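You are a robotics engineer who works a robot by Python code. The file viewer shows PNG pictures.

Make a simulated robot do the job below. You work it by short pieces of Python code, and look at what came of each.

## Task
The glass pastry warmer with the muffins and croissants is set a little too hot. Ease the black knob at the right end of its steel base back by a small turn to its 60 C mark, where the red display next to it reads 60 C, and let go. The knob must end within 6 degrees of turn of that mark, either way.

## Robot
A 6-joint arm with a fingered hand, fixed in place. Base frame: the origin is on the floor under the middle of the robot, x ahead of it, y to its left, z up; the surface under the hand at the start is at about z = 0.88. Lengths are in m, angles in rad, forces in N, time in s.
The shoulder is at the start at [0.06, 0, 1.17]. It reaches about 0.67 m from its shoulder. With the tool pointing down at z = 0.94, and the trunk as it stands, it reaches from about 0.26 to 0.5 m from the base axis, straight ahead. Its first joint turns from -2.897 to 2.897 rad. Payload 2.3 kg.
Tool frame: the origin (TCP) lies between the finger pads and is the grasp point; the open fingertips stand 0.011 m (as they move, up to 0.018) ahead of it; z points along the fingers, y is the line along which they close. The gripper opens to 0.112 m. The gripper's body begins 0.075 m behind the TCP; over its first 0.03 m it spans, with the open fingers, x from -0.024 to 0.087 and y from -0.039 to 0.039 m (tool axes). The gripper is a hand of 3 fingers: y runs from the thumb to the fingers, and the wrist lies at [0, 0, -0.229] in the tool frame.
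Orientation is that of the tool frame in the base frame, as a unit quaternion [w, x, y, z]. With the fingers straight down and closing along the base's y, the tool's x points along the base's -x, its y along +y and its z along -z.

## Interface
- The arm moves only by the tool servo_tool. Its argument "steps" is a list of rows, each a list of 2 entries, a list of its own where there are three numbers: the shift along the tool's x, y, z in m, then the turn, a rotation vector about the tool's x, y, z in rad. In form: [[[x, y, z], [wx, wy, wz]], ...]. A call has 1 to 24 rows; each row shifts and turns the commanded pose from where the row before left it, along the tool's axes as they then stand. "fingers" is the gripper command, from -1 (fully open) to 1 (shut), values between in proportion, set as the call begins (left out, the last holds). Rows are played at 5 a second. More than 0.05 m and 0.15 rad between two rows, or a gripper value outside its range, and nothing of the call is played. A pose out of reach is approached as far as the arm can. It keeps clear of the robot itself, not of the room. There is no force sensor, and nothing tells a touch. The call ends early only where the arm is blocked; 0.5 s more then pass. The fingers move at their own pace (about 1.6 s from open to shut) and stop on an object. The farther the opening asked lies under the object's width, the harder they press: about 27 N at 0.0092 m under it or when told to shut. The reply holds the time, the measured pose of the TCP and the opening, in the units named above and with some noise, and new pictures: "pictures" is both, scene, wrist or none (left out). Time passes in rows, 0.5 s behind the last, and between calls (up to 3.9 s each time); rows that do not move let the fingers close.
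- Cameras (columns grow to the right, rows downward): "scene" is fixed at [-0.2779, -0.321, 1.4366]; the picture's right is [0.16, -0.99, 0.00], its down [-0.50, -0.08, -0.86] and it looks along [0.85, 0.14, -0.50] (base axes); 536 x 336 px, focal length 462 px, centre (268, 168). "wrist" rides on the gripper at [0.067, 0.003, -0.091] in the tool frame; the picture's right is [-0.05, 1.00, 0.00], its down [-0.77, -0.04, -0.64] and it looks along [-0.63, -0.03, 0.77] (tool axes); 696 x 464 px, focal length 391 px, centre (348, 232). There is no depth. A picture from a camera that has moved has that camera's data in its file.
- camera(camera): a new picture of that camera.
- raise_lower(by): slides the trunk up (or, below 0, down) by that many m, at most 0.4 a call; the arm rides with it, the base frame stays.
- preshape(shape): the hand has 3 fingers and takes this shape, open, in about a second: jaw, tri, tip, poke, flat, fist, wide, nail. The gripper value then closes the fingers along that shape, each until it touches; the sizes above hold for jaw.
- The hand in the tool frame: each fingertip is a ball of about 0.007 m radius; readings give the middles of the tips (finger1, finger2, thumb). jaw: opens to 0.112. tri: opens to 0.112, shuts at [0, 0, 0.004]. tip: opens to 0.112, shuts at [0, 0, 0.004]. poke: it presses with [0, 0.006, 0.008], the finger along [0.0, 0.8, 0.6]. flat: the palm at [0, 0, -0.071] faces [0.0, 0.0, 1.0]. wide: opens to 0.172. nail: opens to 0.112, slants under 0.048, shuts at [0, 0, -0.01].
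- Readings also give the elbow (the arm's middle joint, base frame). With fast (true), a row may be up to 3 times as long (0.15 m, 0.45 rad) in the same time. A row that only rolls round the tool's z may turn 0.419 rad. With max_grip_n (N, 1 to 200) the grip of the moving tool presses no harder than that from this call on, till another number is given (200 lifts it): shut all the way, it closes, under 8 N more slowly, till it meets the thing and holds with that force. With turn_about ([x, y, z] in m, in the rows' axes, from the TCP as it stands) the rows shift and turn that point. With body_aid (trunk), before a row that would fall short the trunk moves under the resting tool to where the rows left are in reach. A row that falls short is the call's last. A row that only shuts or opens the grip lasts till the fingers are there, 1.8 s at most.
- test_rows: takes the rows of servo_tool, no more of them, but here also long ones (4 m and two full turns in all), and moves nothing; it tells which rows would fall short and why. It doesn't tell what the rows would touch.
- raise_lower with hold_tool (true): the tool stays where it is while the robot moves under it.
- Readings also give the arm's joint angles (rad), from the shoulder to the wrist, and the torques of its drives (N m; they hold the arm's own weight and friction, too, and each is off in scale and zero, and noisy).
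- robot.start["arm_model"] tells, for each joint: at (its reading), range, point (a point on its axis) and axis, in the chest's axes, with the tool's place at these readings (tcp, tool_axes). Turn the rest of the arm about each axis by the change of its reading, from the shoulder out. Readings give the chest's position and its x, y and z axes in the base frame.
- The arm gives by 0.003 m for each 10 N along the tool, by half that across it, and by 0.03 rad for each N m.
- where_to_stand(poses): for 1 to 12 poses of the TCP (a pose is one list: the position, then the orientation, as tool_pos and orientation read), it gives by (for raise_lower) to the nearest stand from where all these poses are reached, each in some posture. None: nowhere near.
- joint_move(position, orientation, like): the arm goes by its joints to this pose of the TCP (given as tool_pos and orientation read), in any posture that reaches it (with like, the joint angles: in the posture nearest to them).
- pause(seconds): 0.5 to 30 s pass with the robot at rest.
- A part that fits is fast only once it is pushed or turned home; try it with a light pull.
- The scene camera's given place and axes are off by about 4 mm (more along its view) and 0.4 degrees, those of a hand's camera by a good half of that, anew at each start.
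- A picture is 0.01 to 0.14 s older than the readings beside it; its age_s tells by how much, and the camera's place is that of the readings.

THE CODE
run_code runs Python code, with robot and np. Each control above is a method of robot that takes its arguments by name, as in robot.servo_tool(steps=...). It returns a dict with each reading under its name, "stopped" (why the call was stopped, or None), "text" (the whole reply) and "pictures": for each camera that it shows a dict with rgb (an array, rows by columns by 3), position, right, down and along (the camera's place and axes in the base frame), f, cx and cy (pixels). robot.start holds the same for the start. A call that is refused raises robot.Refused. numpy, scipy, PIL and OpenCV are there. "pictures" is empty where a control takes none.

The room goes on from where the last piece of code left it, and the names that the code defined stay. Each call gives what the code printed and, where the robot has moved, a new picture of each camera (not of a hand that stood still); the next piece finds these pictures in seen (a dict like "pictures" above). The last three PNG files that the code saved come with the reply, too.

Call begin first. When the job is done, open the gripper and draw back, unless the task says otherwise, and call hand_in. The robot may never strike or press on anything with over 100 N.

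Request:
begin()

```text
The code runs in /workdir/runs/start0.
t: 0.0
tool_pos: [0.304, -0.1449, 1.1035]
orientation: [0.0, 0.001, 1.0, 0.0]
width: 0.1118
shape: jaw
fingertips: [[0.0098, 0.0625, 0.0041], [-0.01, 0.0615, 0.0049], [-0.0007, -0.0623, 0.0039]]
joint angles: [0.538, 0.215, 0.0, 1.759, -0.391, 1.382, -2.499]
joint torques: [-0.06, -4.15, 0.34, -2.08, -0.04, 0.05, -0.01]
elbow: [0.1294, -0.0386, 1.3865]
trunk travel left (down, up): [-0.525, 0.065]
chest position: [-0.001, 0.0019, 1.1703]
chest axes: [[1.0, 0.0, 0.0006], [0.0, 1.0, -0.0007], [-0.0006, 0.0007, 1.0]]
at 0 s; pictures: scene, wrist
```

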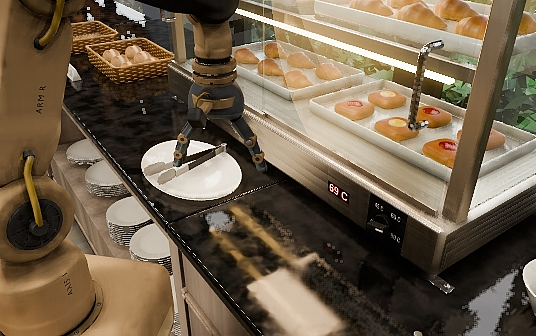

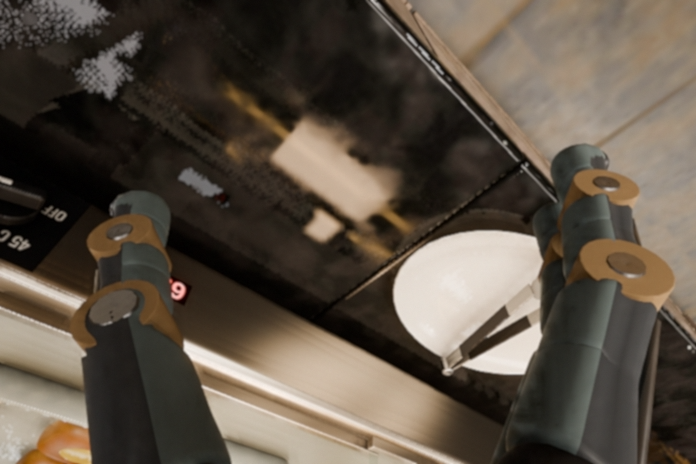

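```python
from PIL import Image
import numpy as np
print({k:v for k,v in robot.start.items() if k not in('pictures','text')})
P=robot.start['pictures']
for k,p in P.items(): print(k,{a:b for a,b in p.items() if a!='rgb'})
def crop(p,box,s,name):
    Image.fromarray(np.asarray(p['rgb']).astype(np.uint8)).crop(box).resize(((box[2]-box[0])*s,(box[3]-box[1])*s),Image.BICUBIC).save(name)
crop(P['scene'],(310,160,460,300),7,'a.png')
crop(P['wrist'],(0,140,200,320),5,'b.png')
```

```text
{'stopped': None, 't': 0.0, 'tool_pos': [0.304, -0.1449, 1.1035], 'orientation': [0.0, 0.001, 1.0, 0.0], 'width': 0.1118, 'shape': 'jaw', 'fingertips': [[0.0098, 0.0625, 0.0041], [-0.01, 0.0615, 0.0049], [-0.0007, -0.0623, 0.0039]], 'joint angles': [0.538, 0.215, 0.0, 1.759, -0.391, 1.382, -2.499], 'joint torques': [-0.06, -4.15, 0.34, -2.08, -0.04, 0.05, -0.01], 'elbow': [0.1294, -0.0386, 1.3865], 'trunk travel left (down, up)': [-0.525, 0.065], 'chest position': [-0.001, 0.0019, 1.1703], 'chest axes': [[1.0, 0.0, 0.0006], [0.0, 1.0, -0.0007], [-0.0006, 0.0007, 1.0]], 'arm_model': {'at': [0.53721, 0.21398, 0.0, 1.75842, -0.3913, 1.38143, -2.49931], 'range': [[-2.86234, 2.86234], [-1.46608, 2.05949], [0.0, 0.0], [0.03491, 2.56563], [-2.86234, 2.86234], [-2.86234, 2.86234], [-3.00197, 3.00197]], 'point': [[0.0607, -0.0007, -0.1412], [0.0608, -0.0008, 0.0001], [0.0733, -0.0084, 0.0671], [0.1278, -0.0409, 0.2172], [0.1913, -0.0787, 0.2183], [0.3049, -0.1463, 0.1621], [0.3049, -0.1462, 0.0921]], 'axis': [[-0.0006, 0.0007, -1.0], [0.5117, 0.8592, 0.0003], [0.0, 0.0, 0.0], [0.5117, 0.8592, 0.0003], [0.7906, -0.4707, -0.3917], [0.6939, 0.5186, -0.4995], [0.0001, 0.0011, -1.0]], 'slides': [False, False, False, False, False, False, False], 'tcp': [0.3049, -0.146, -0.0667], 'tool_axes': [[-1.0, 0.001, -0.0001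], [0.001, 1.0, 0.0011], [0.0001, 0.0011, -1.0]]}}
scene {'position': array([-0.2779, -0.321 ,  1.4366]), 'right': array([ 0.1645, -0.9864,  0.    ]), 'down': array([-0.4968, -0.0828, -0.8639]), 'along': array([ 0.8521,  0.1421, -0.5037]), 'f': 461.6, 'cx': 268.0, 'cy': 168.0, 'age_s': 0.08}
wrist {'position': array([ 0.2364, -0.1406,  1.1938]), 'right': array([ 4.730e-02,  9.989e-01, -8.000e-04]), 'down': array([ 0.7701, -0.036 ,  0.6369]), 'along': array([ 0.6362, -0.0307, -0.7709]), 'f': 391.4, 'cx': 348.0, 'cy': 232.0, 'age_s': 0.099}
at 0 s; pictures: a.png, b.png
```

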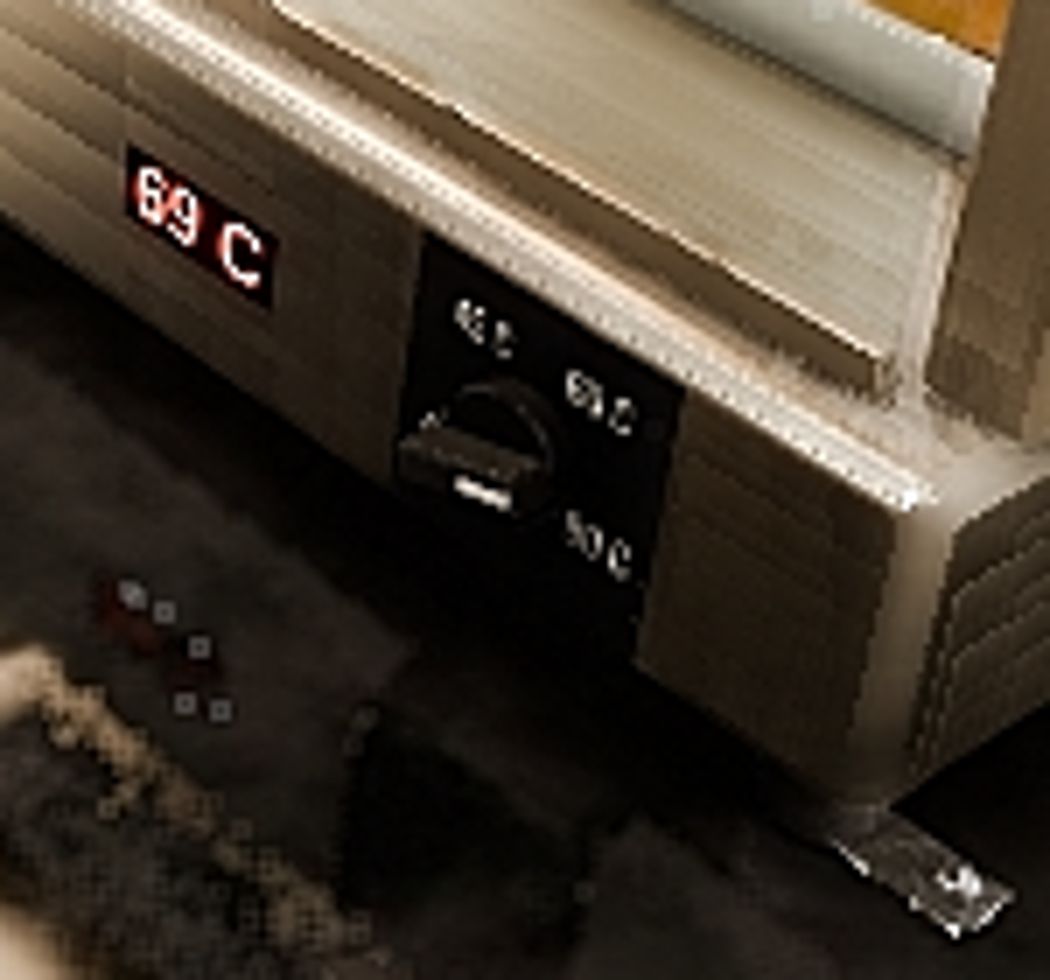

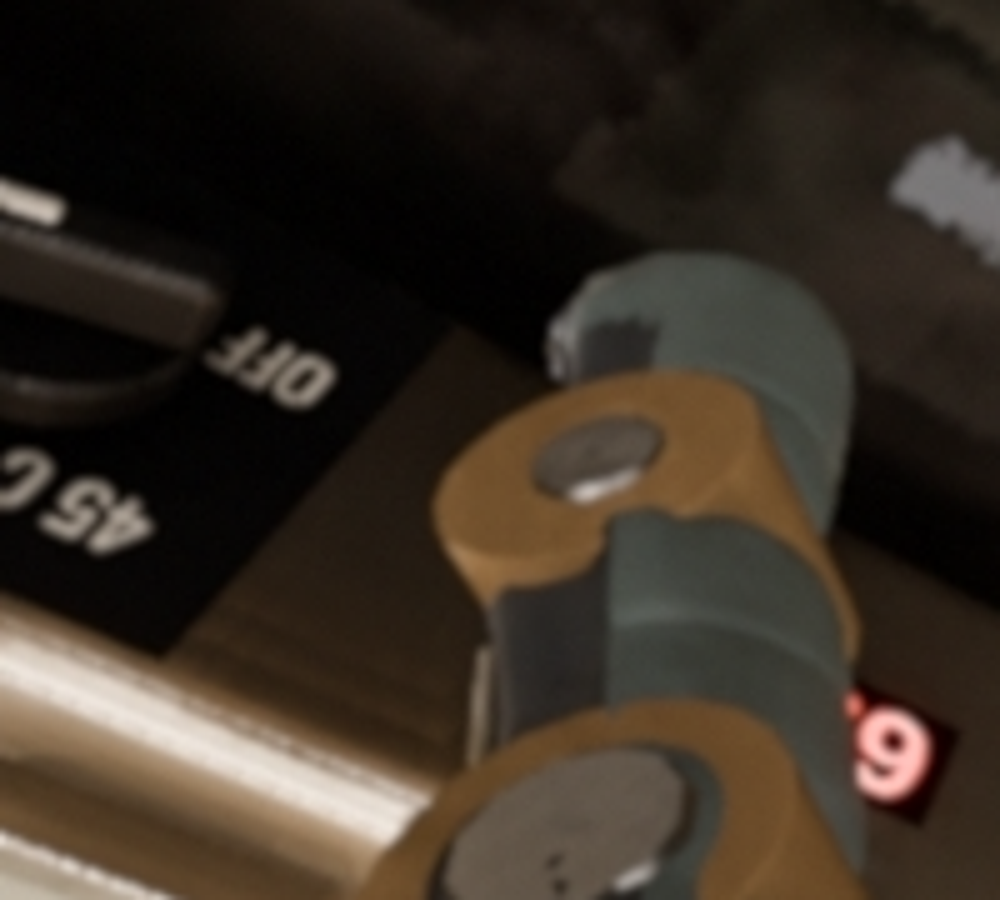

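```python
from scipy.spatial.transform import Rotation as R
np.set_printoptions(precision=4,suppress=True)
def ray(p,u,v):
    d=np.array(p['along'])+np.array(p['right'])*(u-p['cx'])/p['f']+np.array(p['down'])*(v-p['cy'])/p['f']
    return np.array(p['position']),d/np.linalg.norm(d)
def tri(rays):
    A=np.zeros((3,3));b=np.zeros(3)
    for o,d in rays:
        M=np.eye(3)-np.outer(d,d);A+=M;b+=M@o
    x=np.linalg.solve(A,b)
    return x,[round(float(np.linalg.norm(np.cross(x-o,d))),4) for o,d in rays]
def proj(p,x):
    d=np.array(x)-p['position'];z=d@p['along']
    return np.array([p['cx']+p['f']*(d@p['right'])/z,p['cy']+p['f']*(d@p['down'])/z])
def onplane(p,u,v,x0,n):
    o,d=ray(p,u,v);return o+d*((np.array(x0)-o)@n)/(d@n)
S0,W0=P['scene'],P['wrist']
s=lambda a,b:ray(S0,310+a/7,160+b/7)
w=lambda a,b:ray(W0,a/5,140+b/5)
for n,a,b in [('plateTL',(427,232),(160,655)),('45',(470,318),(95,515)),('dispTL',(128,145),(920,822)),('dispBL',(125,212),(957,733)),('mark in',(456,483),(63,212)),('plateBL',(390,485),(455,325))]:
    print(n,tri([s(*a),w(*b)]))
for uv in [(310+640/7,160+665/7),(310+850/7,160+800/7)]:
    print(ray(S0,*uv))
# counter edge & others on z=.88
for uv in [(165,222),(250,325),(70,112),(165,222),(280,182),(443,285)]:
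    print(uv,onplane(S0,*uv,[0,0,.88],np.array([0,0,1.])))
for uv in [(370,0),(525,165),(315,318),(690,345)]:
    print(uv,onplane(W0,*uv,[0,0,.88],np.array([0,0,1.])))
```

```text
plateTL (array([ 0.4359, -0.3898,  0.9824]), [0.0018, 0.0018])
45 (array([ 0.4213, -0.4018,  0.9667]), [0.0015, 0.0015])
dispTL (array([ 0.5203, -0.3112,  0.9482]), [0.0011, 0.0011])
dispBL (array([ 0.5215, -0.3118,  0.9244]), [0.001, 0.001])
mark in (array([ 0.3824, -0.3996,  0.9429]), [0.0009, 0.0009])
plateBL (array([ 0.4365, -0.3886,  0.8985]), [0.0, 0.0])
(array([-0.2779, -0.321 ,  1.4366]), array([ 0.7619, -0.15  , -0.6301]))
(array([-0.2779, -0.321 ,  1.4366]), array([ 0.7332, -0.2084, -0.6473]))
(165, 222) [0.4191 0.0034 0.88  ]
(250, 325) [ 0.1944 -0.2146  0.88  ]
(70, 112) [0.8967 0.4817 0.88  ]
(165, 222) [0.4191 0.0034 0.88  ]
(280, 182) [ 0.6058 -0.2013  0.88  ]
(443, 285) [ 0.3294 -0.5157  0.88  ]
(370, 0) [ 0.2862 -0.1278  0.88  ]
(525, 165) [0.4238 0.0117 0.88  ]
(315, 318) [ 0.635  -0.2017  0.88  ]
(690, 345) [0.7169 0.3035 0.88  ]
at 0 s; pictures: none, as the robot has not moved
```

```python
last=dict(robot.start)
def Rq(q): return R.from_quat([q[1],q[2],q[3],q[0]])
def qR(r):
    q=r.as_quat();return [float(q[3]),float(q[0]),float(q[1]),float(q[2])]
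def cur(): return np.array(last['tool_pos']),Rq(last['orientation'])
def rows_to(p1,r1,p0=None,r0=None,dp=0.03,da=0.1):
    if p0 is None: p0,r0=cur()
    p1=np.array(p1,float);rv=(r0.inv()*r1).as_rotvec()
    n=max(1,int(np.ceil(max(np.linalg.norm(p1-p0)/dp,np.linalg.norm(rv)/da))))
    rows=[];r=r0
    for i in range(n):
        rows.append([r.inv().apply((p1-p0)/n).tolist(),(rv/n).tolist()]);r=r*R.from_rotvec(rv/n)
    return rows
def show(r):
    print({k:r[k] for k in ('stopped','t','tool_pos','orientation','width','joint angles','joint torques','elbow') if k in r})
def servo(rows,**k):
    global last
    for i in range(0,len(rows),24):
        last=robot.servo_tool(steps=rows[i:i+24],**k)
        if last['stopped']: break
    show(last);return last
def go(p,r,dp=0.03,da=0.1,**k): return servo(rows_to(p,r,dp=dp,da=da),**k)
A=np.array([np.cos(np.radians(-46)),np.sin(np.radians(-46)),0]) # into the panel
UP=np.array([0,0,1.]);RT=np.cross(A,UP)
def frame(z,x):
    z=np.array(z)/np.linalg.norm(z);x=np.array(x)-z*(z@x);x/=np.linalg.norm(x)
    return R.from_matrix(np.c_[x,np.cross(z,x),z])
K=np.array([0.406,-0.419,0.94])
t=np.radians(25)
rv=frame(A*np.sin(t)-UP*np.cos(t),-A)
pv=K-A*0.13+UP*0.03
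print(pv,robot.test_rows(steps=rows_to(pv,rv))['text'])
for name,x in [('camUp',UP),('camLeft',-RT),('camRight',RT)]:
  for pitch in (0,15):
    z=A*np.cos(np.radians(pitch))-UP*np.sin(np.radians(pitch))
    r=frame(z,x)
    print(name,pitch,robot.test_rows(steps=rows_to(K-A*.03,r,dp=.2,da=.5))['text'])
print(robot.start['text'])
```

```text
[ 0.3157 -0.3255  0.97  ] every row is in reach
fingertips at the last pose, as now bent (base frame): [[0.356, -0.278, 0.961], [0.369, -0.291, 0.97], [0.272, -0.371, 0.966]]
camUp 0 would fall short: row 5, 6 (row 5: joint 4 at its end (1 is at the shoulder); short by 0.027 m and 0.227 rad; another posture of the arm reaches the last pose; with body_aid the robot looks for a place from which the rows are in reach)
fingertips at the last pose, as now bent (base frame): [[0.345, -0.444, 0.95], [0.345, -0.444, 0.93], [0.434, -0.357, 0.94]]
camUp 15 would fall short: row 5, 6 (row 5: joint 4 at its end (1 is at the shoulder); short by 0.018 m and 0.14 rad; another posture of the arm reaches the last pose; with body_aid the robot looks for a place from which the rows are in reach)
fingertips at the last pose, as now bent (base frame): [[0.346, -0.446, 0.948], [0.343, -0.442, 0.929], [0.434, -0.357, 0.939]]
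camLeft 0 would fall short: row 3, 4, 5, 6 (row 3: joint 6 at its end (1 is at the shoulder); short by 0.046 m and 0.401 rad; another posture of the arm reaches the last pose; with body_aid the robot looks for a place from which the rows are in reach)
fingertips at the last pose, as now bent (base frame): [[0.396, -0.394, 1.002], [0.382, -0.408, 1.002], [0.389, -0.4, 0.877]]
camLeft 15 would fall short: row 3, 4, 5, 6 (row 3: joint 6 at its end (1 is at the shoulder); short by 0.012 m and 0.105 rad; another posture of the arm reaches the last pose; with body_aid the robot looks for a place from which the rows are in reach)
fingertips at the last pose, as now bent (base frame): [[0.407, -0.406, 0.999], [0.393, -0.42, 0.999], [0.377, -0.389, 0.878]]
camRight 0 would fall short: row 3, 4 (row 3: joint 4 at its end (1 is at the shoulder); short by 0.052 m and 0.279 rad; another posture of the arm reaches the last pose; with body_aid the robot looks for a place from which the rows are in reach)
fingertips at the last pose, as now bent (base frame): [[0.382, -0.408, 0.878], [0.396, -0.394, 0.878], [0.388, -0.401, 1.003]]
camRight 15 would fall short: row 2, 3 (row 2: joint 4 at its end (1 is at the shoulder); short by 0.008 m and 0.035 rad; another posture of the arm reaches the last pose; with body_aid the robot looks for a place from which the rows are in reach)
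fingertips at the last pose, as now bent (base frame): [[0.371, -0.396, 0.879], [0.385, -0.383, 0.879], [0.4, -0.412, 1.0]]
t: 0.0
tool_pos: [0.304, -0.1449, 1.1035]
orientation: [0.0, 0.001, 1.0, 0.0]
width: 0.1118
shape: jaw
fingertips: [[0.0098, 0.0625, 0.0041], [-0.01, 0.0615, 0.0049], [-0.0007, -0.0623, 0.0039]]
joint angles: [0.538, 0.215, 0.0, 1.759, -0.391, 1.382, -2.499]
joint torques: [-0.06, -4.15, 0.34, -2.08, -0.04, 0.05, -0.01]
elbow: [0.1294, -0.0386, 1.3865]
trunk travel left (down, up): [-0.525, 0.065]
chest position: [-0.001, 0.0019, 1.1703]
chest axes: [[1.0, 0.0, 0.0006], [0.0, 1.0, -0.0007], [-0.0006, 0.0007, 1.0]]
at 0 s; pictures: scene, wrist
```

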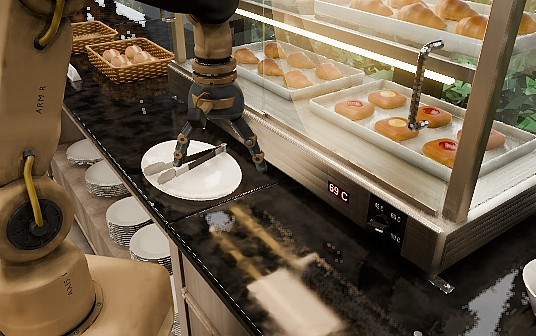

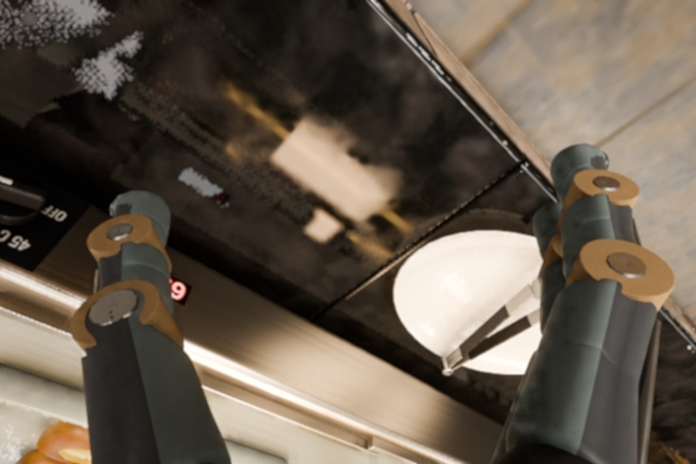

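```python
r=go(pv,rv)
```

```text
{'stopped': None, 't': 3.1, 'tool_pos': [0.3161, -0.3253, 0.9704], 'orientation': [0.199, 0.381, 0.899, -0.085], 'width': 0.1118, 'joint angles': [0.929, 0.684, 0.0, 1.812, 0.169, 0.255, -1.979], 'joint torques': [-0.29, -5.56, 0.36, -1.83, -0.07, -0.08, 0.01], 'elbow': [0.1593, -0.1345, 1.3284]}
at 3 s; pictures: scene, wrist
```

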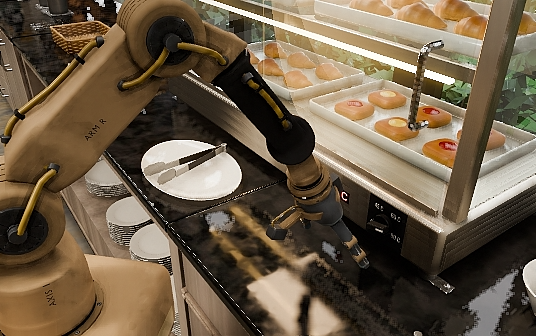

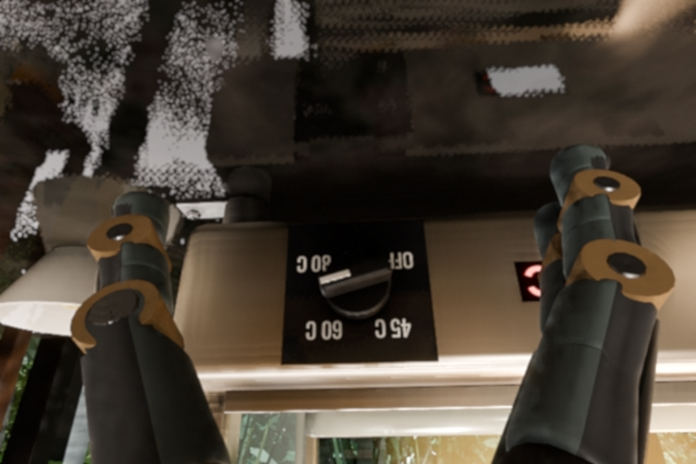

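```python
W1=seen['wrist'];S1=seen['scene']
def crop(p,box,s,name,gamma=1,rot=0):
    a=np.asarray(p['rgb']).astype(float)/255
    a=(a**gamma*255).astype(np.uint8)
    Image.fromarray(a).crop(box).resize(((box[2]-box[0])*s,(box[3]-box[1])*s),Image.BICUBIC).rotate(rot).save(name)
crop(W1,(270,210,450,370),6,'a.png',.55)
t=np.radians(35)
rv2=frame(A*np.sin(t)-UP*np.cos(t),-A)
pv2=K-A*0.075-UP*0.005
print(robot.test_rows(steps=rows_to(pv2,rv2))['text'])
```

```text
would fall short: row 3 (row 3: joint 6 at its end (1 is at the shoulder); short by 0.01 m and 0.035 rad; another posture of the arm reaches the last pose; with body_aid the robot looks for a place from which the rows are in reach)
fingertips at the last pose, as now bent (base frame): [[0.395, -0.318, 0.925], [0.406, -0.33, 0.936], [0.31, -0.411, 0.931]]
at 3 s; pictures: scene, wrist, a.png
```

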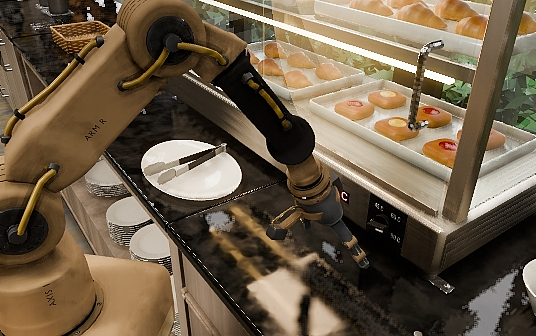

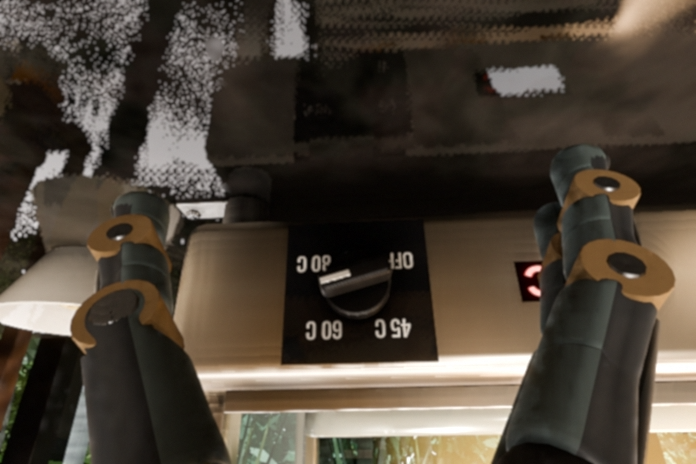

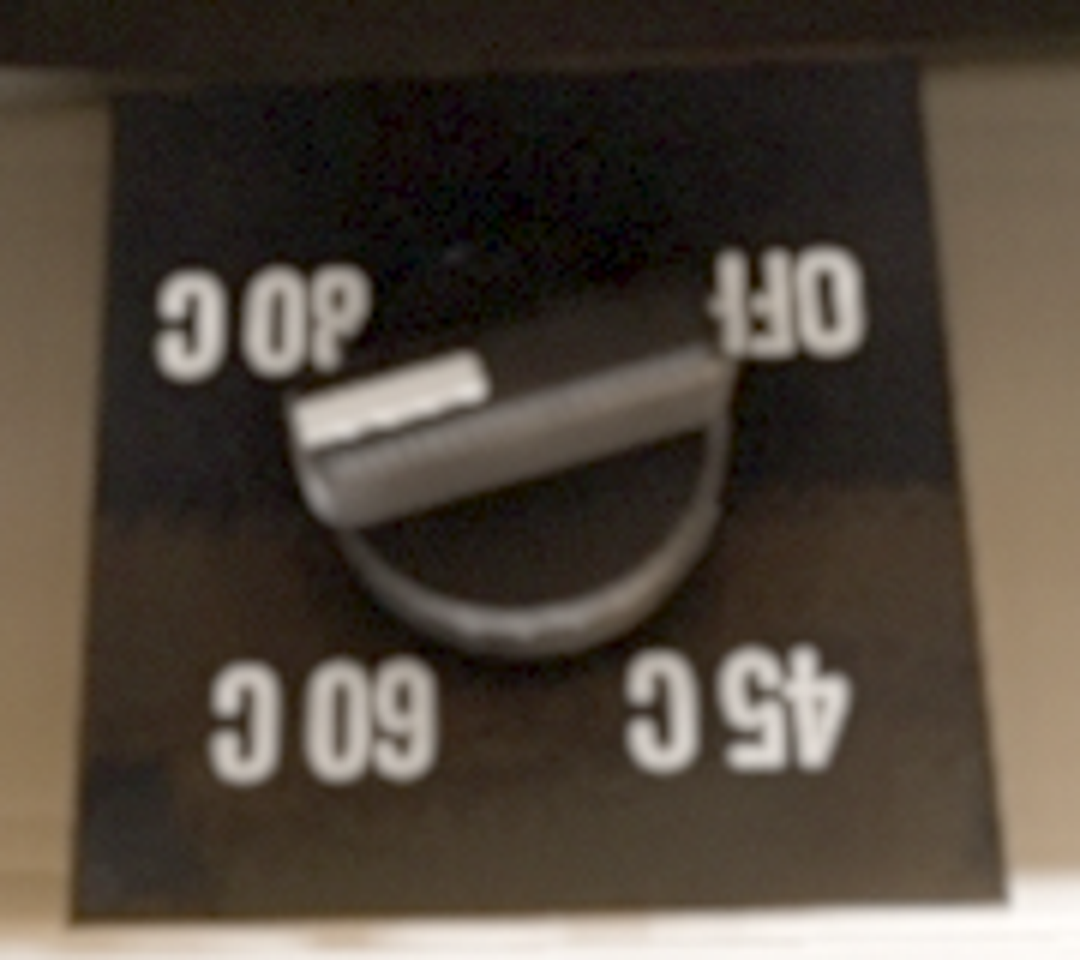

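```python
w1=lambda a,b:ray(W1,270+a/6,210+b/6)
pts={}
for n,rs in [('TL',[s(427,232),w(160,655),w1(1007,903)]),('TR',[s(685,388),w1(72,922)]),('BL',[s(390,485),w(455,325),w1(918,60)]),('BR',[s(636,660),w1(113,97)]),
  ('45',[s(470,318),w(95,515),w1(783,710)]),('60',[s(585,392),w1(372,720)]),('O',[w(305,378),w1(835,302)]),('mark in',[s(456,483),w(63,212),w1(482,373)]),('mark out',[s(511,500),w1(299,428)]),('dispTR',[s(280,238),w1((522-270)*6,(302-210)*6)])]:
    pts[n],e=tri(rs);print(n,pts[n],e,'  local',(pts[n]-K)@np.c_[RT,UP,A])
    if len(rs)==3: x,e=tri(rs[1:]);print('    wrist only',x,e,(x-K)@np.c_[RT,UP,A])
import cv2
def rect(p,c,A,half=.055,res=900,gamma=.55):
    rt=np.cross(A,UP)
    g=np.linspace(-half,half,res);X,Y=np.meshgrid(g,-g)
    d=c+X[...,None]*rt+Y[...,None]*UP-p['position'];z=d@p['along']
    u=p['cx']+p['f']*(d@p['right'])/z-.5;v=p['cy']+p['f']*(d@p['down'])/z-.5
    im=cv2.remap(np.asarray(p['rgb']).astype(np.uint8),u.astype(np.float32),v.astype(np.float32),cv2.INTER_CUBIC)
    return ((im/255.)**gamma*255).astype(np.uint8)
Image.fromarray(rect(W1,K,A)).save('a.png')
```

```text
TL [ 0.4303 -0.385   0.9906] [0.0066, 0.0021, 0.0062]   local [-0.0411  0.0506 -0.0076]
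    wrist only [ 0.4243 -0.3761  0.9969] [0.001, 0.001] [-0.043   0.0569 -0.0182]
TR [ 0.3701 -0.4449  0.9914] [0.0051, 0.0051]   local [ 0.0438  0.0514 -0.0063]
BL [ 0.4347 -0.3866  0.9039] [0.0037, 0.0021, 0.0051]   local [-0.0432 -0.0361 -0.0034]
    wrist only [ 0.4252 -0.3759  0.9154] [0.0011, 0.0011] [-0.0437 -0.0246 -0.0177]
BR [ 0.3729 -0.4476  0.9053] [0.0041, 0.0041]   local [ 0.0437 -0.0347 -0.0024]
45 [ 0.4178 -0.3983  0.9732] [0.0054, 0.0015, 0.0055]   local [-0.0229  0.0332 -0.0067]
    wrist only [ 0.4119 -0.389   0.9801] [0.0007, 0.0007] [-0.0251  0.0401 -0.0175]
60 [ 0.3897 -0.4256  0.9739] [0.0052, 0.0052]   local [ 0.0163  0.0339 -0.0066]
O [ 0.4162 -0.3823  0.942 ] [0.0009, 0.0009]   local [-0.0328  0.002  -0.0193]
mark in [ 0.3807 -0.3974  0.9484] [0.0044, 0.0017, 0.0052]   local [ 0.0032  0.0084 -0.0331]
    wrist only [ 0.3744 -0.3865  0.9575] [0.0008, 0.0008] [ 0.0001  0.0175 -0.0453]
mark out [ 0.3697 -0.4103  0.9535] [0.0045, 0.0045]   local [ 0.0201  0.0135 -0.0315]
dispTR [ 0.4636 -0.35    0.9623] [0.006, 0.006]   local [-0.0894  0.0223 -0.0096]
at 3 s; pictures: a.png
```

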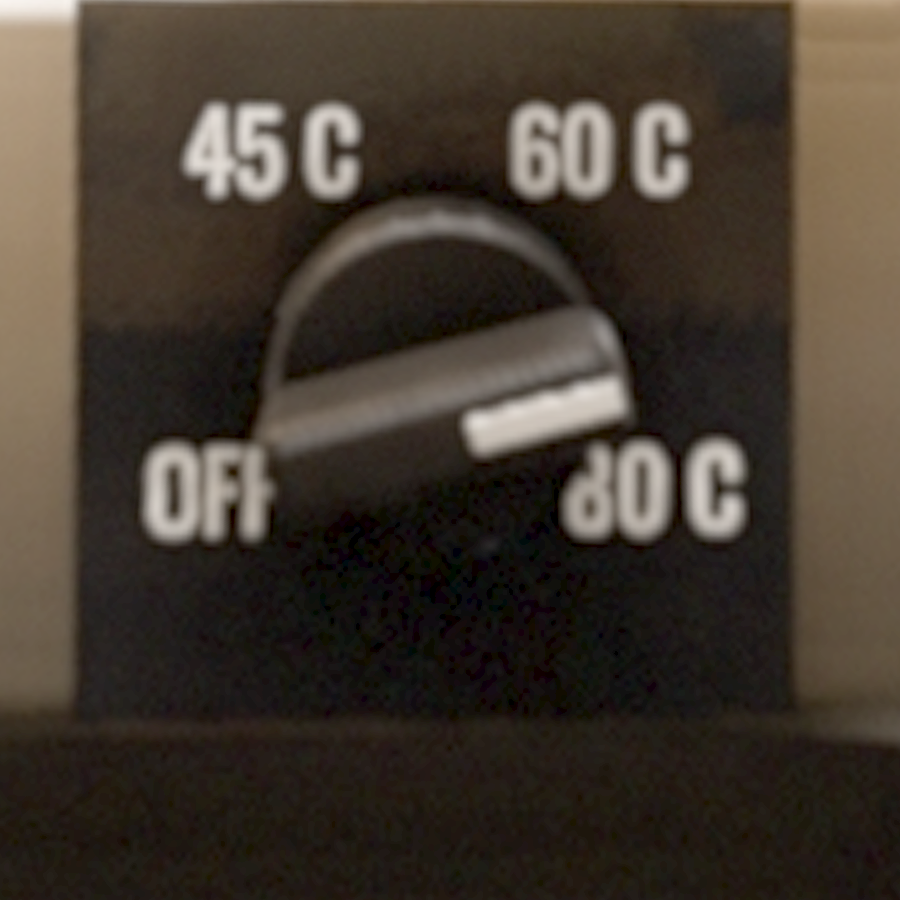

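```python
views=[W1]
print({a:b for a,b in W1.items() if a!='rgb'})
t=np.radians(20)
rv2=frame(A*np.sin(t)-UP*np.cos(t),-A)
for off in [RT*0.05+A*0.02-UP*0.02, -RT*0.05+A*0.02-UP*0.02, A*0.045-UP*0.04]:
    rows=rows_to(pv+off,rv2)
    tx=robot.test_rows(steps=rows)['text'];print(tx)
    if not tx.startswith('every'): continue
    servo(rows);robot.pause(seconds=0.5)
    views.append(robot.camera(camera='wrist')['pictures']['wrist'])
for i,v in enumerate(views[1:]): Image.fromarray(v['rgb']).save(f'v{i}.png')
```

```text
{'position': array([ 0.2503, -0.2511,  1.0239]), 'right': array([0.7481, 0.6634, 0.0176]), 'down': array([ 0.2752, -0.3343,  0.9013]), 'along': array([ 0.6039, -0.6695, -0.4326]), 'f': 391.4, 'cx': 348.0, 'cy': 232.0, 'age_s': 0.113}
every row is in reach
fingertips at the last pose, as now bent (base frame): [[0.333, -0.326, 0.942], [0.346, -0.34, 0.948], [0.25, -0.42, 0.946]]
{'stopped': None, 't': 4.0, 'tool_pos': [0.2933, -0.3748, 0.9489], 'orientation': [0.162, 0.384, 0.907, -0.066], 'width': 0.1118, 'joint angles': [1.059, 0.88, 0.0, 1.48, 0.079, 0.525, -2.138], 'joint torques': [-0.39, -6.73, 0.38, -1.9, 0.03, -0.07, 0.02], 'elbow': [0.1571, -0.1689, 1.2928]}
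every row is in reach
fingertips at the last pose, as now bent (base frame): [[0.406, -0.257, 0.942], [0.419, -0.27, 0.949], [0.322, -0.35, 0.947]]
{'stopped': None, 't': 5.9, 'tool_pos': [0.3655, -0.3065, 0.9511], 'orientation': [0.158, 0.386, 0.906, -0.069], 'width': 0.1118, 'joint angles': [0.777, 0.841, 0.0, 1.557, -0.15, 0.461, -1.632], 'joint torques': [-0.3, -5.93, 0.43, -2.0, -0.06, -0.06, -0.01], 'elbow': [0.1964, -0.1352, 1.2974]}
every row is in reach
fingertips at the last pose, as now bent (base frame): [[0.387, -0.308, 0.921], [0.4, -0.322, 0.928], [0.303, -0.402, 0.925]]
{'stopped': None, 't': 7.2, 'tool_pos': [0.3492, -0.3567, 0.9278], 'orientation': [0.159, 0.384, 0.907, -0.066], 'width': 0.1118, 'joint angles': [0.908, 1.002, 0.0, 1.335, -0.061, 0.536, -1.871], 'joint torques': [-0.33, -6.94, 0.27, -1.97, -0.02, -0.04, 0.01], 'elbow': [0.1878, -0.1642, 1.2679]}
at 8 s; pictures: scene, wrist, v0.png, v1.png, v2.png
```

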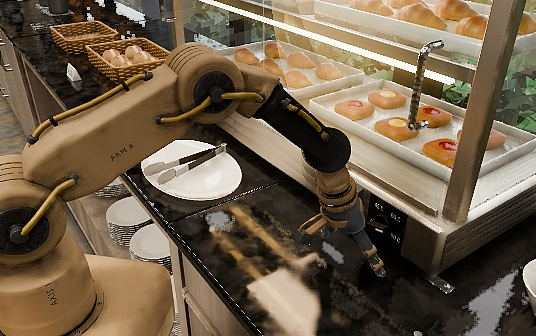

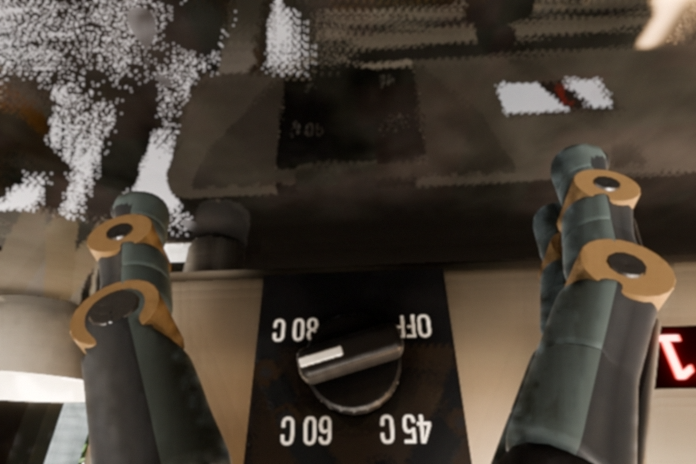

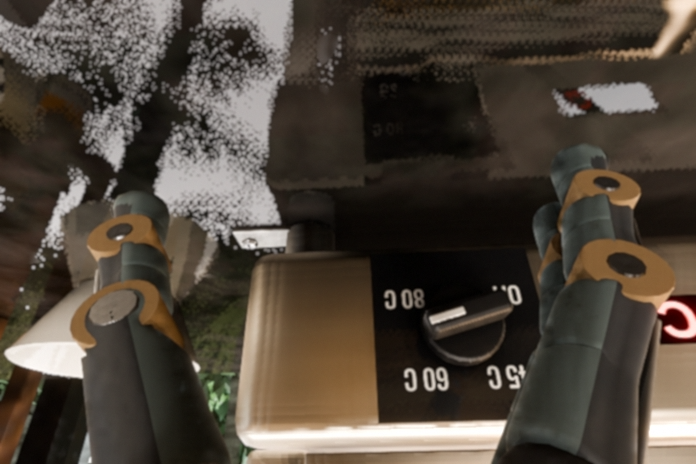

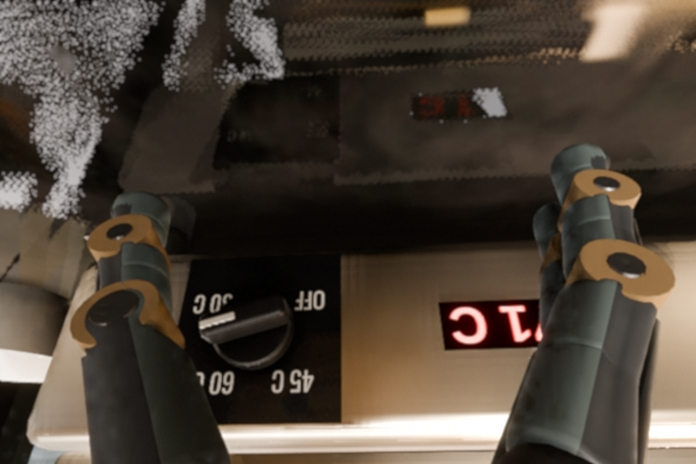

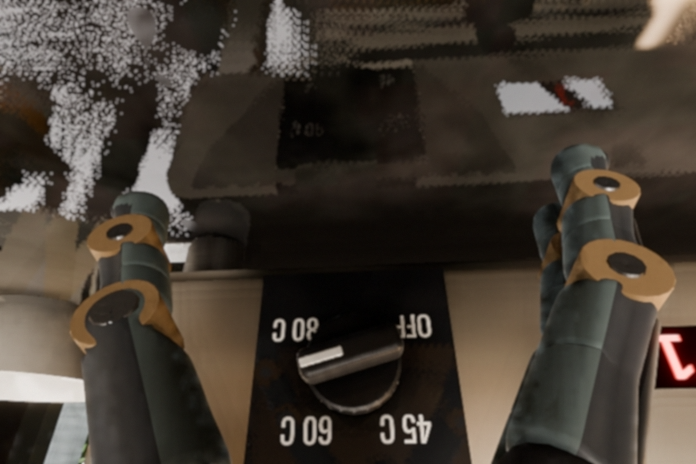

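```python
views.append(seen['wrist'])
def cropa(p,box,s,gamma=.6):
    a=np.asarray(p['rgb']).astype(float)/255
    a=(a**gamma*255).astype(np.uint8)
    return np.array(Image.fromarray(a).crop(box).resize(((box[2]-box[0])*s,(box[3]-box[1])*s),Image.BICUBIC))
Image.fromarray(np.vstack([np.hstack([rect(v,K-A*.008,A,res=500) for v in views[:2]]),np.hstack([rect(v,K-A*.008,A,res=500) for v in views[2:4]])])).save('a.png')
Image.fromarray(np.vstack([cropa(p,(320,175,410,250),6,.8) for p in (S0,S1)])).save('b.png')
Image.fromarray(cropa(views[3],(240,260,480,460),5)).save('c.png')
```

```text
at 8 s; pictures: a.png, b.png, c.png
```

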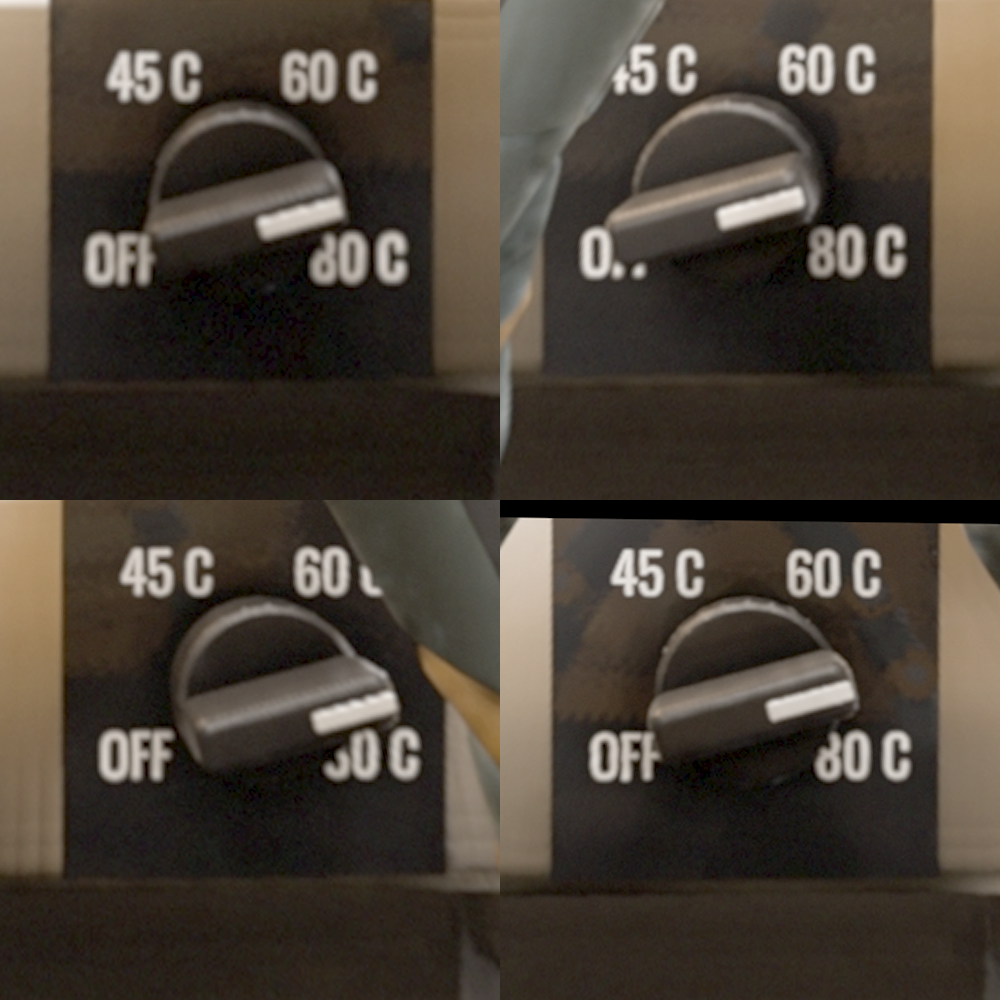

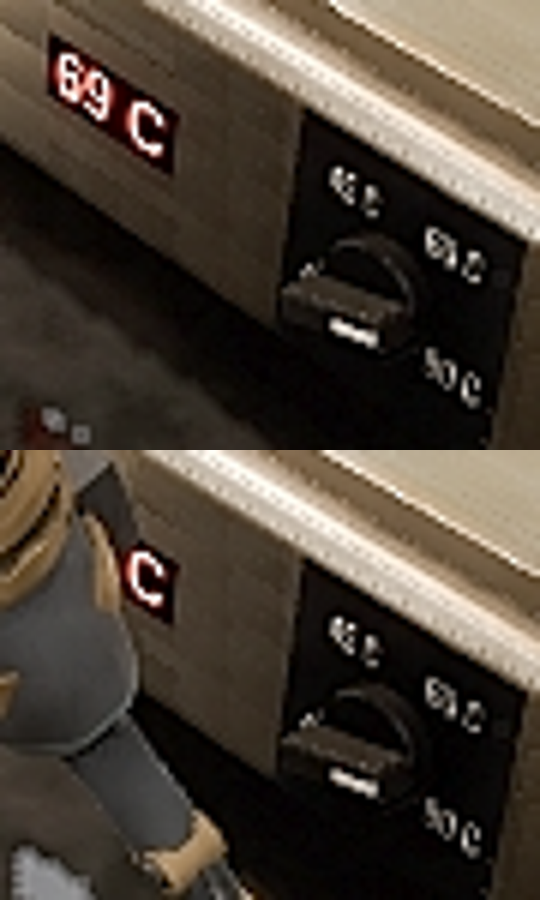

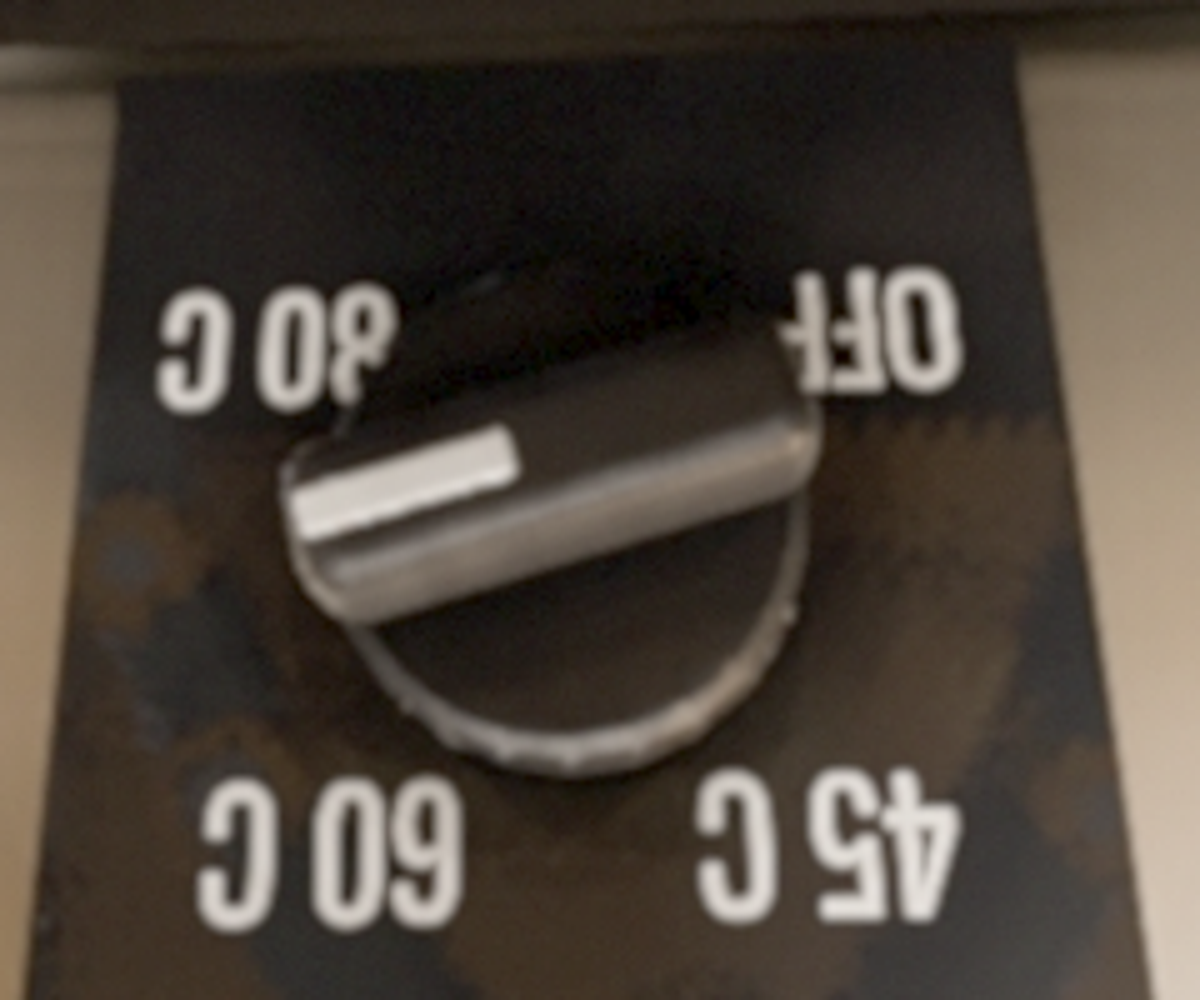

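```python
c0=K-A*.008
def rr(i,x,y,c=c0,res=500,half=.055):
    X=c+RT*(-half+2*half*x/(res-1))+UP*(half-2*half*y/(res-1));o=views[i]['position'];d=X-o
    return o,d/np.linalg.norm(d)
def blobs(i):
    im=rect(views[i],c0,A,res=500,gamma=1).astype(float).mean(2)
    n,l,st,ce=cv2.connectedComponentsWithStats((im>110).astype(np.uint8))
    return [(np.round(ce[k],1).tolist(),st[k].tolist()) for k in range(1,n) if 200<st[k,4]<4000]
for i in range(4):
    print(i);[print('  ',b) for b in blobs(i)]
```

```text
0
   ([19.0, 9.7], [0, 0, 50, 29, 883])
   ([121.3, 75.6], [108, 53, 26, 47, 704])
   ([146.1, 75.4], [135, 53, 24, 47, 717])
   ([183.9, 74.4], [173, 53, 26, 46, 632])
   ([322.0, 74.4], [311, 53, 23, 45, 609])
   ([360.9, 75.8], [351, 53, 23, 46, 600])
   ([294.3, 74.1], [285, 54, 21, 43, 518])
   ([300.0, 216.9], [258, 199, 84, 37, 1526])
   ([351.9, 256.7], [341, 235, 23, 45, 595])
   ([390.1, 256.7], [379, 234, 25, 46, 669])
   ([99.9, 259.0], [88, 236, 26, 46, 686])
   ([122.8, 257.1], [119, 237, 13, 44, 263])
   ([327.0, 261.6], [316, 239, 17, 40, 211])
1
   ([461.5, 15.6], [436, 0, 64, 47, 1758])
   ([142.0, 68.1], [130, 45, 26, 48, 815])
   ([180.5, 68.1], [169, 45, 26, 48, 771])
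   ([291.9, 68.1], [280, 45, 25, 47, 799])
   ([319.9, 68.1], [308, 45, 25, 48, 840])
   ([359.2, 68.2], [347, 45, 27, 48, 759])
   ([120.7, 78.4], [113, 65, 17, 28, 277])
   ([260.1, 207.3], [217, 187, 87, 41, 1700])
   ([95.6, 252.8], [82, 229, 29, 48, 950])
   ([350.6, 250.6], [339, 229, 23, 45, 552])
   ([389.0, 250.2], [378, 228, 25, 46, 618])
2
   ([9.3, 10.2], [0, 0, 39, 32, 438])
   ([134.5, 70.8], [122, 49, 24, 46, 611])
   ([159.3, 70.8], [149, 49, 23, 46, 623])
   ([197.1, 70.2], [186, 49, 25, 45, 573])
   ([306.8, 70.6], [296, 49, 24, 45, 613])
   ([334.8, 70.5], [323, 48, 24, 46, 685])
   ([368.4, 82.8], [362, 68, 18, 27, 218])
   ([354.7, 210.8], [313, 191, 83, 39, 1577])
   ([403.3, 253.0], [392, 230, 25, 47, 624])
   ([113.8, 255.3], [101, 232, 27, 47, 755])
   ([137.0, 252.4], [132, 232, 17, 46, 377])
   ([157.4, 253.5], [153, 233, 15, 45, 316])
   ([365.0, 256.0], [353, 233, 24, 44, 594])
3
   ([125.0, 72.1], [112, 49, 26, 47, 688])
   ([150.0, 72.3], [139, 50, 24, 46, 699])
   ([188.2, 72.2], [177, 50, 26, 46, 655])
   ([298.8, 72.2], [289, 51, 23, 44, 613])
   ([326.6, 72.8], [315, 50, 24, 46, 682])
   ([365.5, 72.9], [354, 50, 25, 47, 628])
   ([310.4, 199.8], [267, 181, 87, 39, 1608])
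   ([103.7, 256.3], [91, 233, 27, 47, 727])
   ([356.4, 255.4], [345, 233, 24, 46, 672])
   ([395.0, 254.8], [384, 232, 25, 47, 672])
   ([127.0, 254.1], [122, 234, 18, 46, 385])
   ([147.0, 255.6], [144, 235, 11, 43, 223])
   ([330.0, 260.6], [318, 237, 22, 41, 410])
at 8 s; pictures: none, as the robot has not moved
```

```python
F={'5':[(146.5,76),(142,68.1),(159.3,71),(150,72.3)],'C45':[(185.5,75.5),(182,68.5),(198,71),(189.5,72.5)],'0of60':[(322,75),(320,68.5),(334.5,70.5),(326.6,72.6)],
'C80':[(391,256.5),(390,250.5),(404,253),(396,255)],'0of80':[(352,257),(350,251),(364.6,254.5),(356.5,255.5)],'O':[(100.5,258.5),(96,252.5),(114,255),(104,256)],'mark':[(299.5,217),(260,207),(354,210),(310,200)]}
B=np.c_[RT,UP,A]
for n,l in F.items():
    x,e=tri([rr(i,*uv) for i,uv in enumerate(l)]);pts[n]=x;print(n,x,e,(x-K)@B)
for v in views: print((v['position']-K)@B, v['along']@B,v['right']@B)
```

```text
5 [ 0.4111 -0.3934  0.9802] [0.0009, 0.0009, 0.0005, 0.0007] [-0.0214  0.0402 -0.0149]
C45 [ 0.4055 -0.3996  0.9801] [0.0009, 0.0008, 0.0005, 0.0007] [-0.0131  0.0401 -0.0143]
0of60 [ 0.3849 -0.4204  0.9801] [0.0008, 0.0008, 0.0006, 0.0007] [ 0.0162  0.0401 -0.0137]
C80 [ 0.3742 -0.4307  0.9411] [0.0009, 0.0008, 0.0005, 0.0006] [ 0.031   0.0011 -0.0137]
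0of80 [ 0.3801 -0.4246  0.941 ] [0.0008, 0.0008, 0.0004, 0.0005] [ 0.0226  0.001  -0.0139]
O [ 0.4177 -0.3863  0.9413] [0.0009, 0.0007, 0.0004, 0.0006] [-0.0311  0.0013 -0.0154]
mark [ 0.3704 -0.3959  0.9593] [0.001, 0.0008, 0.0007, 0.0007] [ 0.0095  0.0193 -0.0413]
[-0.0046  0.0839 -0.2289] [ 0.0307 -0.4326  0.9011] [-0.999   0.0176  0.0425]
[ 0.0469  0.0724 -0.2046] [ 0.0244 -0.5042  0.8632] [-0.9991  0.0204  0.0401]
[-0.0536  0.0737 -0.2031] [ 0.0348 -0.5108  0.859 ] [-0.9989  0.012   0.0476]
[-0.0056  0.0502 -0.1788] [ 0.0324 -0.5085  0.8605] [-0.9989  0.0135  0.0456]
[-0.0056  0.0502 -0.1788] [ 0.0324 -0.5085  0.8605] [-0.9989  0.0135  0.0456]
at 8 s; pictures: none, as the robot has not moved
```

```python
Kp=K+B@np.array([-0.001,0.0166,-0.0143])   # knob axis on the panel
A=np.array([np.cos(np.radians(-45)),np.sin(np.radians(-45)),0]);RT=np.cross(A,UP);B=np.c_[RT,UP,A]
print(Kp)
go(Kp-A*0.16+UP*0.06,rv2)
M=robot.start['arm_model']
at=np.array(M['at']);PT=np.array(M['point']);AX=np.array(M['axis']);RG=np.array(M['range'])
def fk(q,chest):
    Rm=np.eye(3);t=np.zeros(3);ps=[]
    for i in range(7):
        ps.append(Rm@PT[i]+t+chest)
        if i==2: continue
        Ri=R.from_rotvec(AX[i]/np.linalg.norm(AX[i])*(q[i]-at[i])).as_matrix()
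        t=t+Rm@(PT[i]-Ri@PT[i]);Rm=Rm@Ri
    return Rm@np.array(M['tcp'])+t+chest,R.from_matrix(Rm@np.array(M['tool_axes']).T),np.array(ps)
print(fk(last['joint angles'],np.array(last['chest position']))[0],last['tool_pos'],last['chest position'])
from scipy.optimize import least_squares
idx=[0,1,3,4,5,6]
def ik(p,r,chest,q0):
    def f(x):
        q=np.zeros(7);q[idx]=x;a,b,_=fk(q,chest)
        return np.r_[(a-p),0.2*(r.inv()*b).as_rotvec()]
    o=least_squares(f,np.clip(np.array(q0)[idx],RG[idx,0]+1e-4,RG[idx,1]-1e-4),bounds=(RG[idx,0],RG[idx,1]),max_nfev=60)
    q=np.zeros(7);q[idx]=o.x;return q,np.linalg.norm(o.fun)
def gr(ang,pitch=0):
    a=np.radians(ang);x=UP*np.cos(a)+RT*np.sin(a)
    return frame(A,x)
rng=np.random.default_rng(0)
for cz in (1.17,1.05,0.95):
    ch=np.array([0,0.002,cz]);sol=[]
    for k in range(25):
        q,e=ik(Kp-A*0.021,gr(76),ch,rng.uniform(RG[:,0],RG[:,1]+1e-9))
        if e<1e-4 and not any(np.abs(q-s_).max()<.02 for s_ in sol): sol.append(q)
    print(cz)
    for q in sol: print('  ',q,((fk(q,ch)[2][3:]-Kp)@B).round(3).tolist())
```

```text
[ 0.3968 -0.408   0.9566]
{'stopped': None, 't': 9.2, 'tool_pos': [0.2842, -0.2934, 1.0181], 'orientation': [0.162, 0.385, 0.906, -0.07], 'width': 0.1118, 'joint angles': [0.949, 0.436, 0.0, 1.944, -0.003, 0.476, -1.936], 'joint torques': [-0.24, -5.25, 0.37, -1.89, -0.02, -0.09, 0.02], 'elbow': [0.1324, -0.1044, 1.3652]}
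[ 0.2849 -0.2959  1.0175] [0.2842, -0.2934, 1.0181] [-0.0002, -0.0005, 1.1697]
1.17
   [ 0.9696  1.4672  0.      1.5719  0.3648 -1.7729 -2.8174] [[-0.009, 0.207, -0.3], [-0.003, 0.143, -0.264], [-0.0, 0.0, -0.25], [-0.0, 0.0, -0.18]]
   [ 0.9695  1.4674  0.      1.5711  2.4071  1.7719 -0.7751] [[-0.009, 0.207, -0.3], [-0.003, 0.143, -0.264], [-0.0, 0.0, -0.25], [-0.0, 0.0, -0.18]]
1.05
   [ 0.9695  0.9644  0.      1.9488  2.4736  1.6087 -0.6811] [[-0.014, 0.199, -0.325], [-0.006, 0.14, -0.282], [-0.0, 0.0, -0.25], [-0.0, 0.0, -0.18]]
   [ 0.9697  0.9642  0.      1.9495  0.2905 -1.6095 -2.8642] [[-0.014, 0.199, -0.325], [-0.006, 0.14, -0.282], [-0.0, 0.0, -0.25], [-0.0, 0.0, -0.18]]
0.95
   [ 0.9697  0.5803  0.      2.0389  0.1331 -1.2457 -2.9362] [[-0.024, 0.168, -0.379], [-0.013, 0.125, -0.32], [-0.0, 0.0, -0.25], [-0.0, 0.0, -0.18]]
   [ 0.9696  0.5805  0.      2.0382  2.5853  1.245  -0.4841] [[-0.024, 0.168, -0.379], [-0.013, 0.125, -0.32], [-0.0, 0.0, -0.25], [-0.0, 0.0, -0.18]]
at 9 s; pictures: scene, wrist
```

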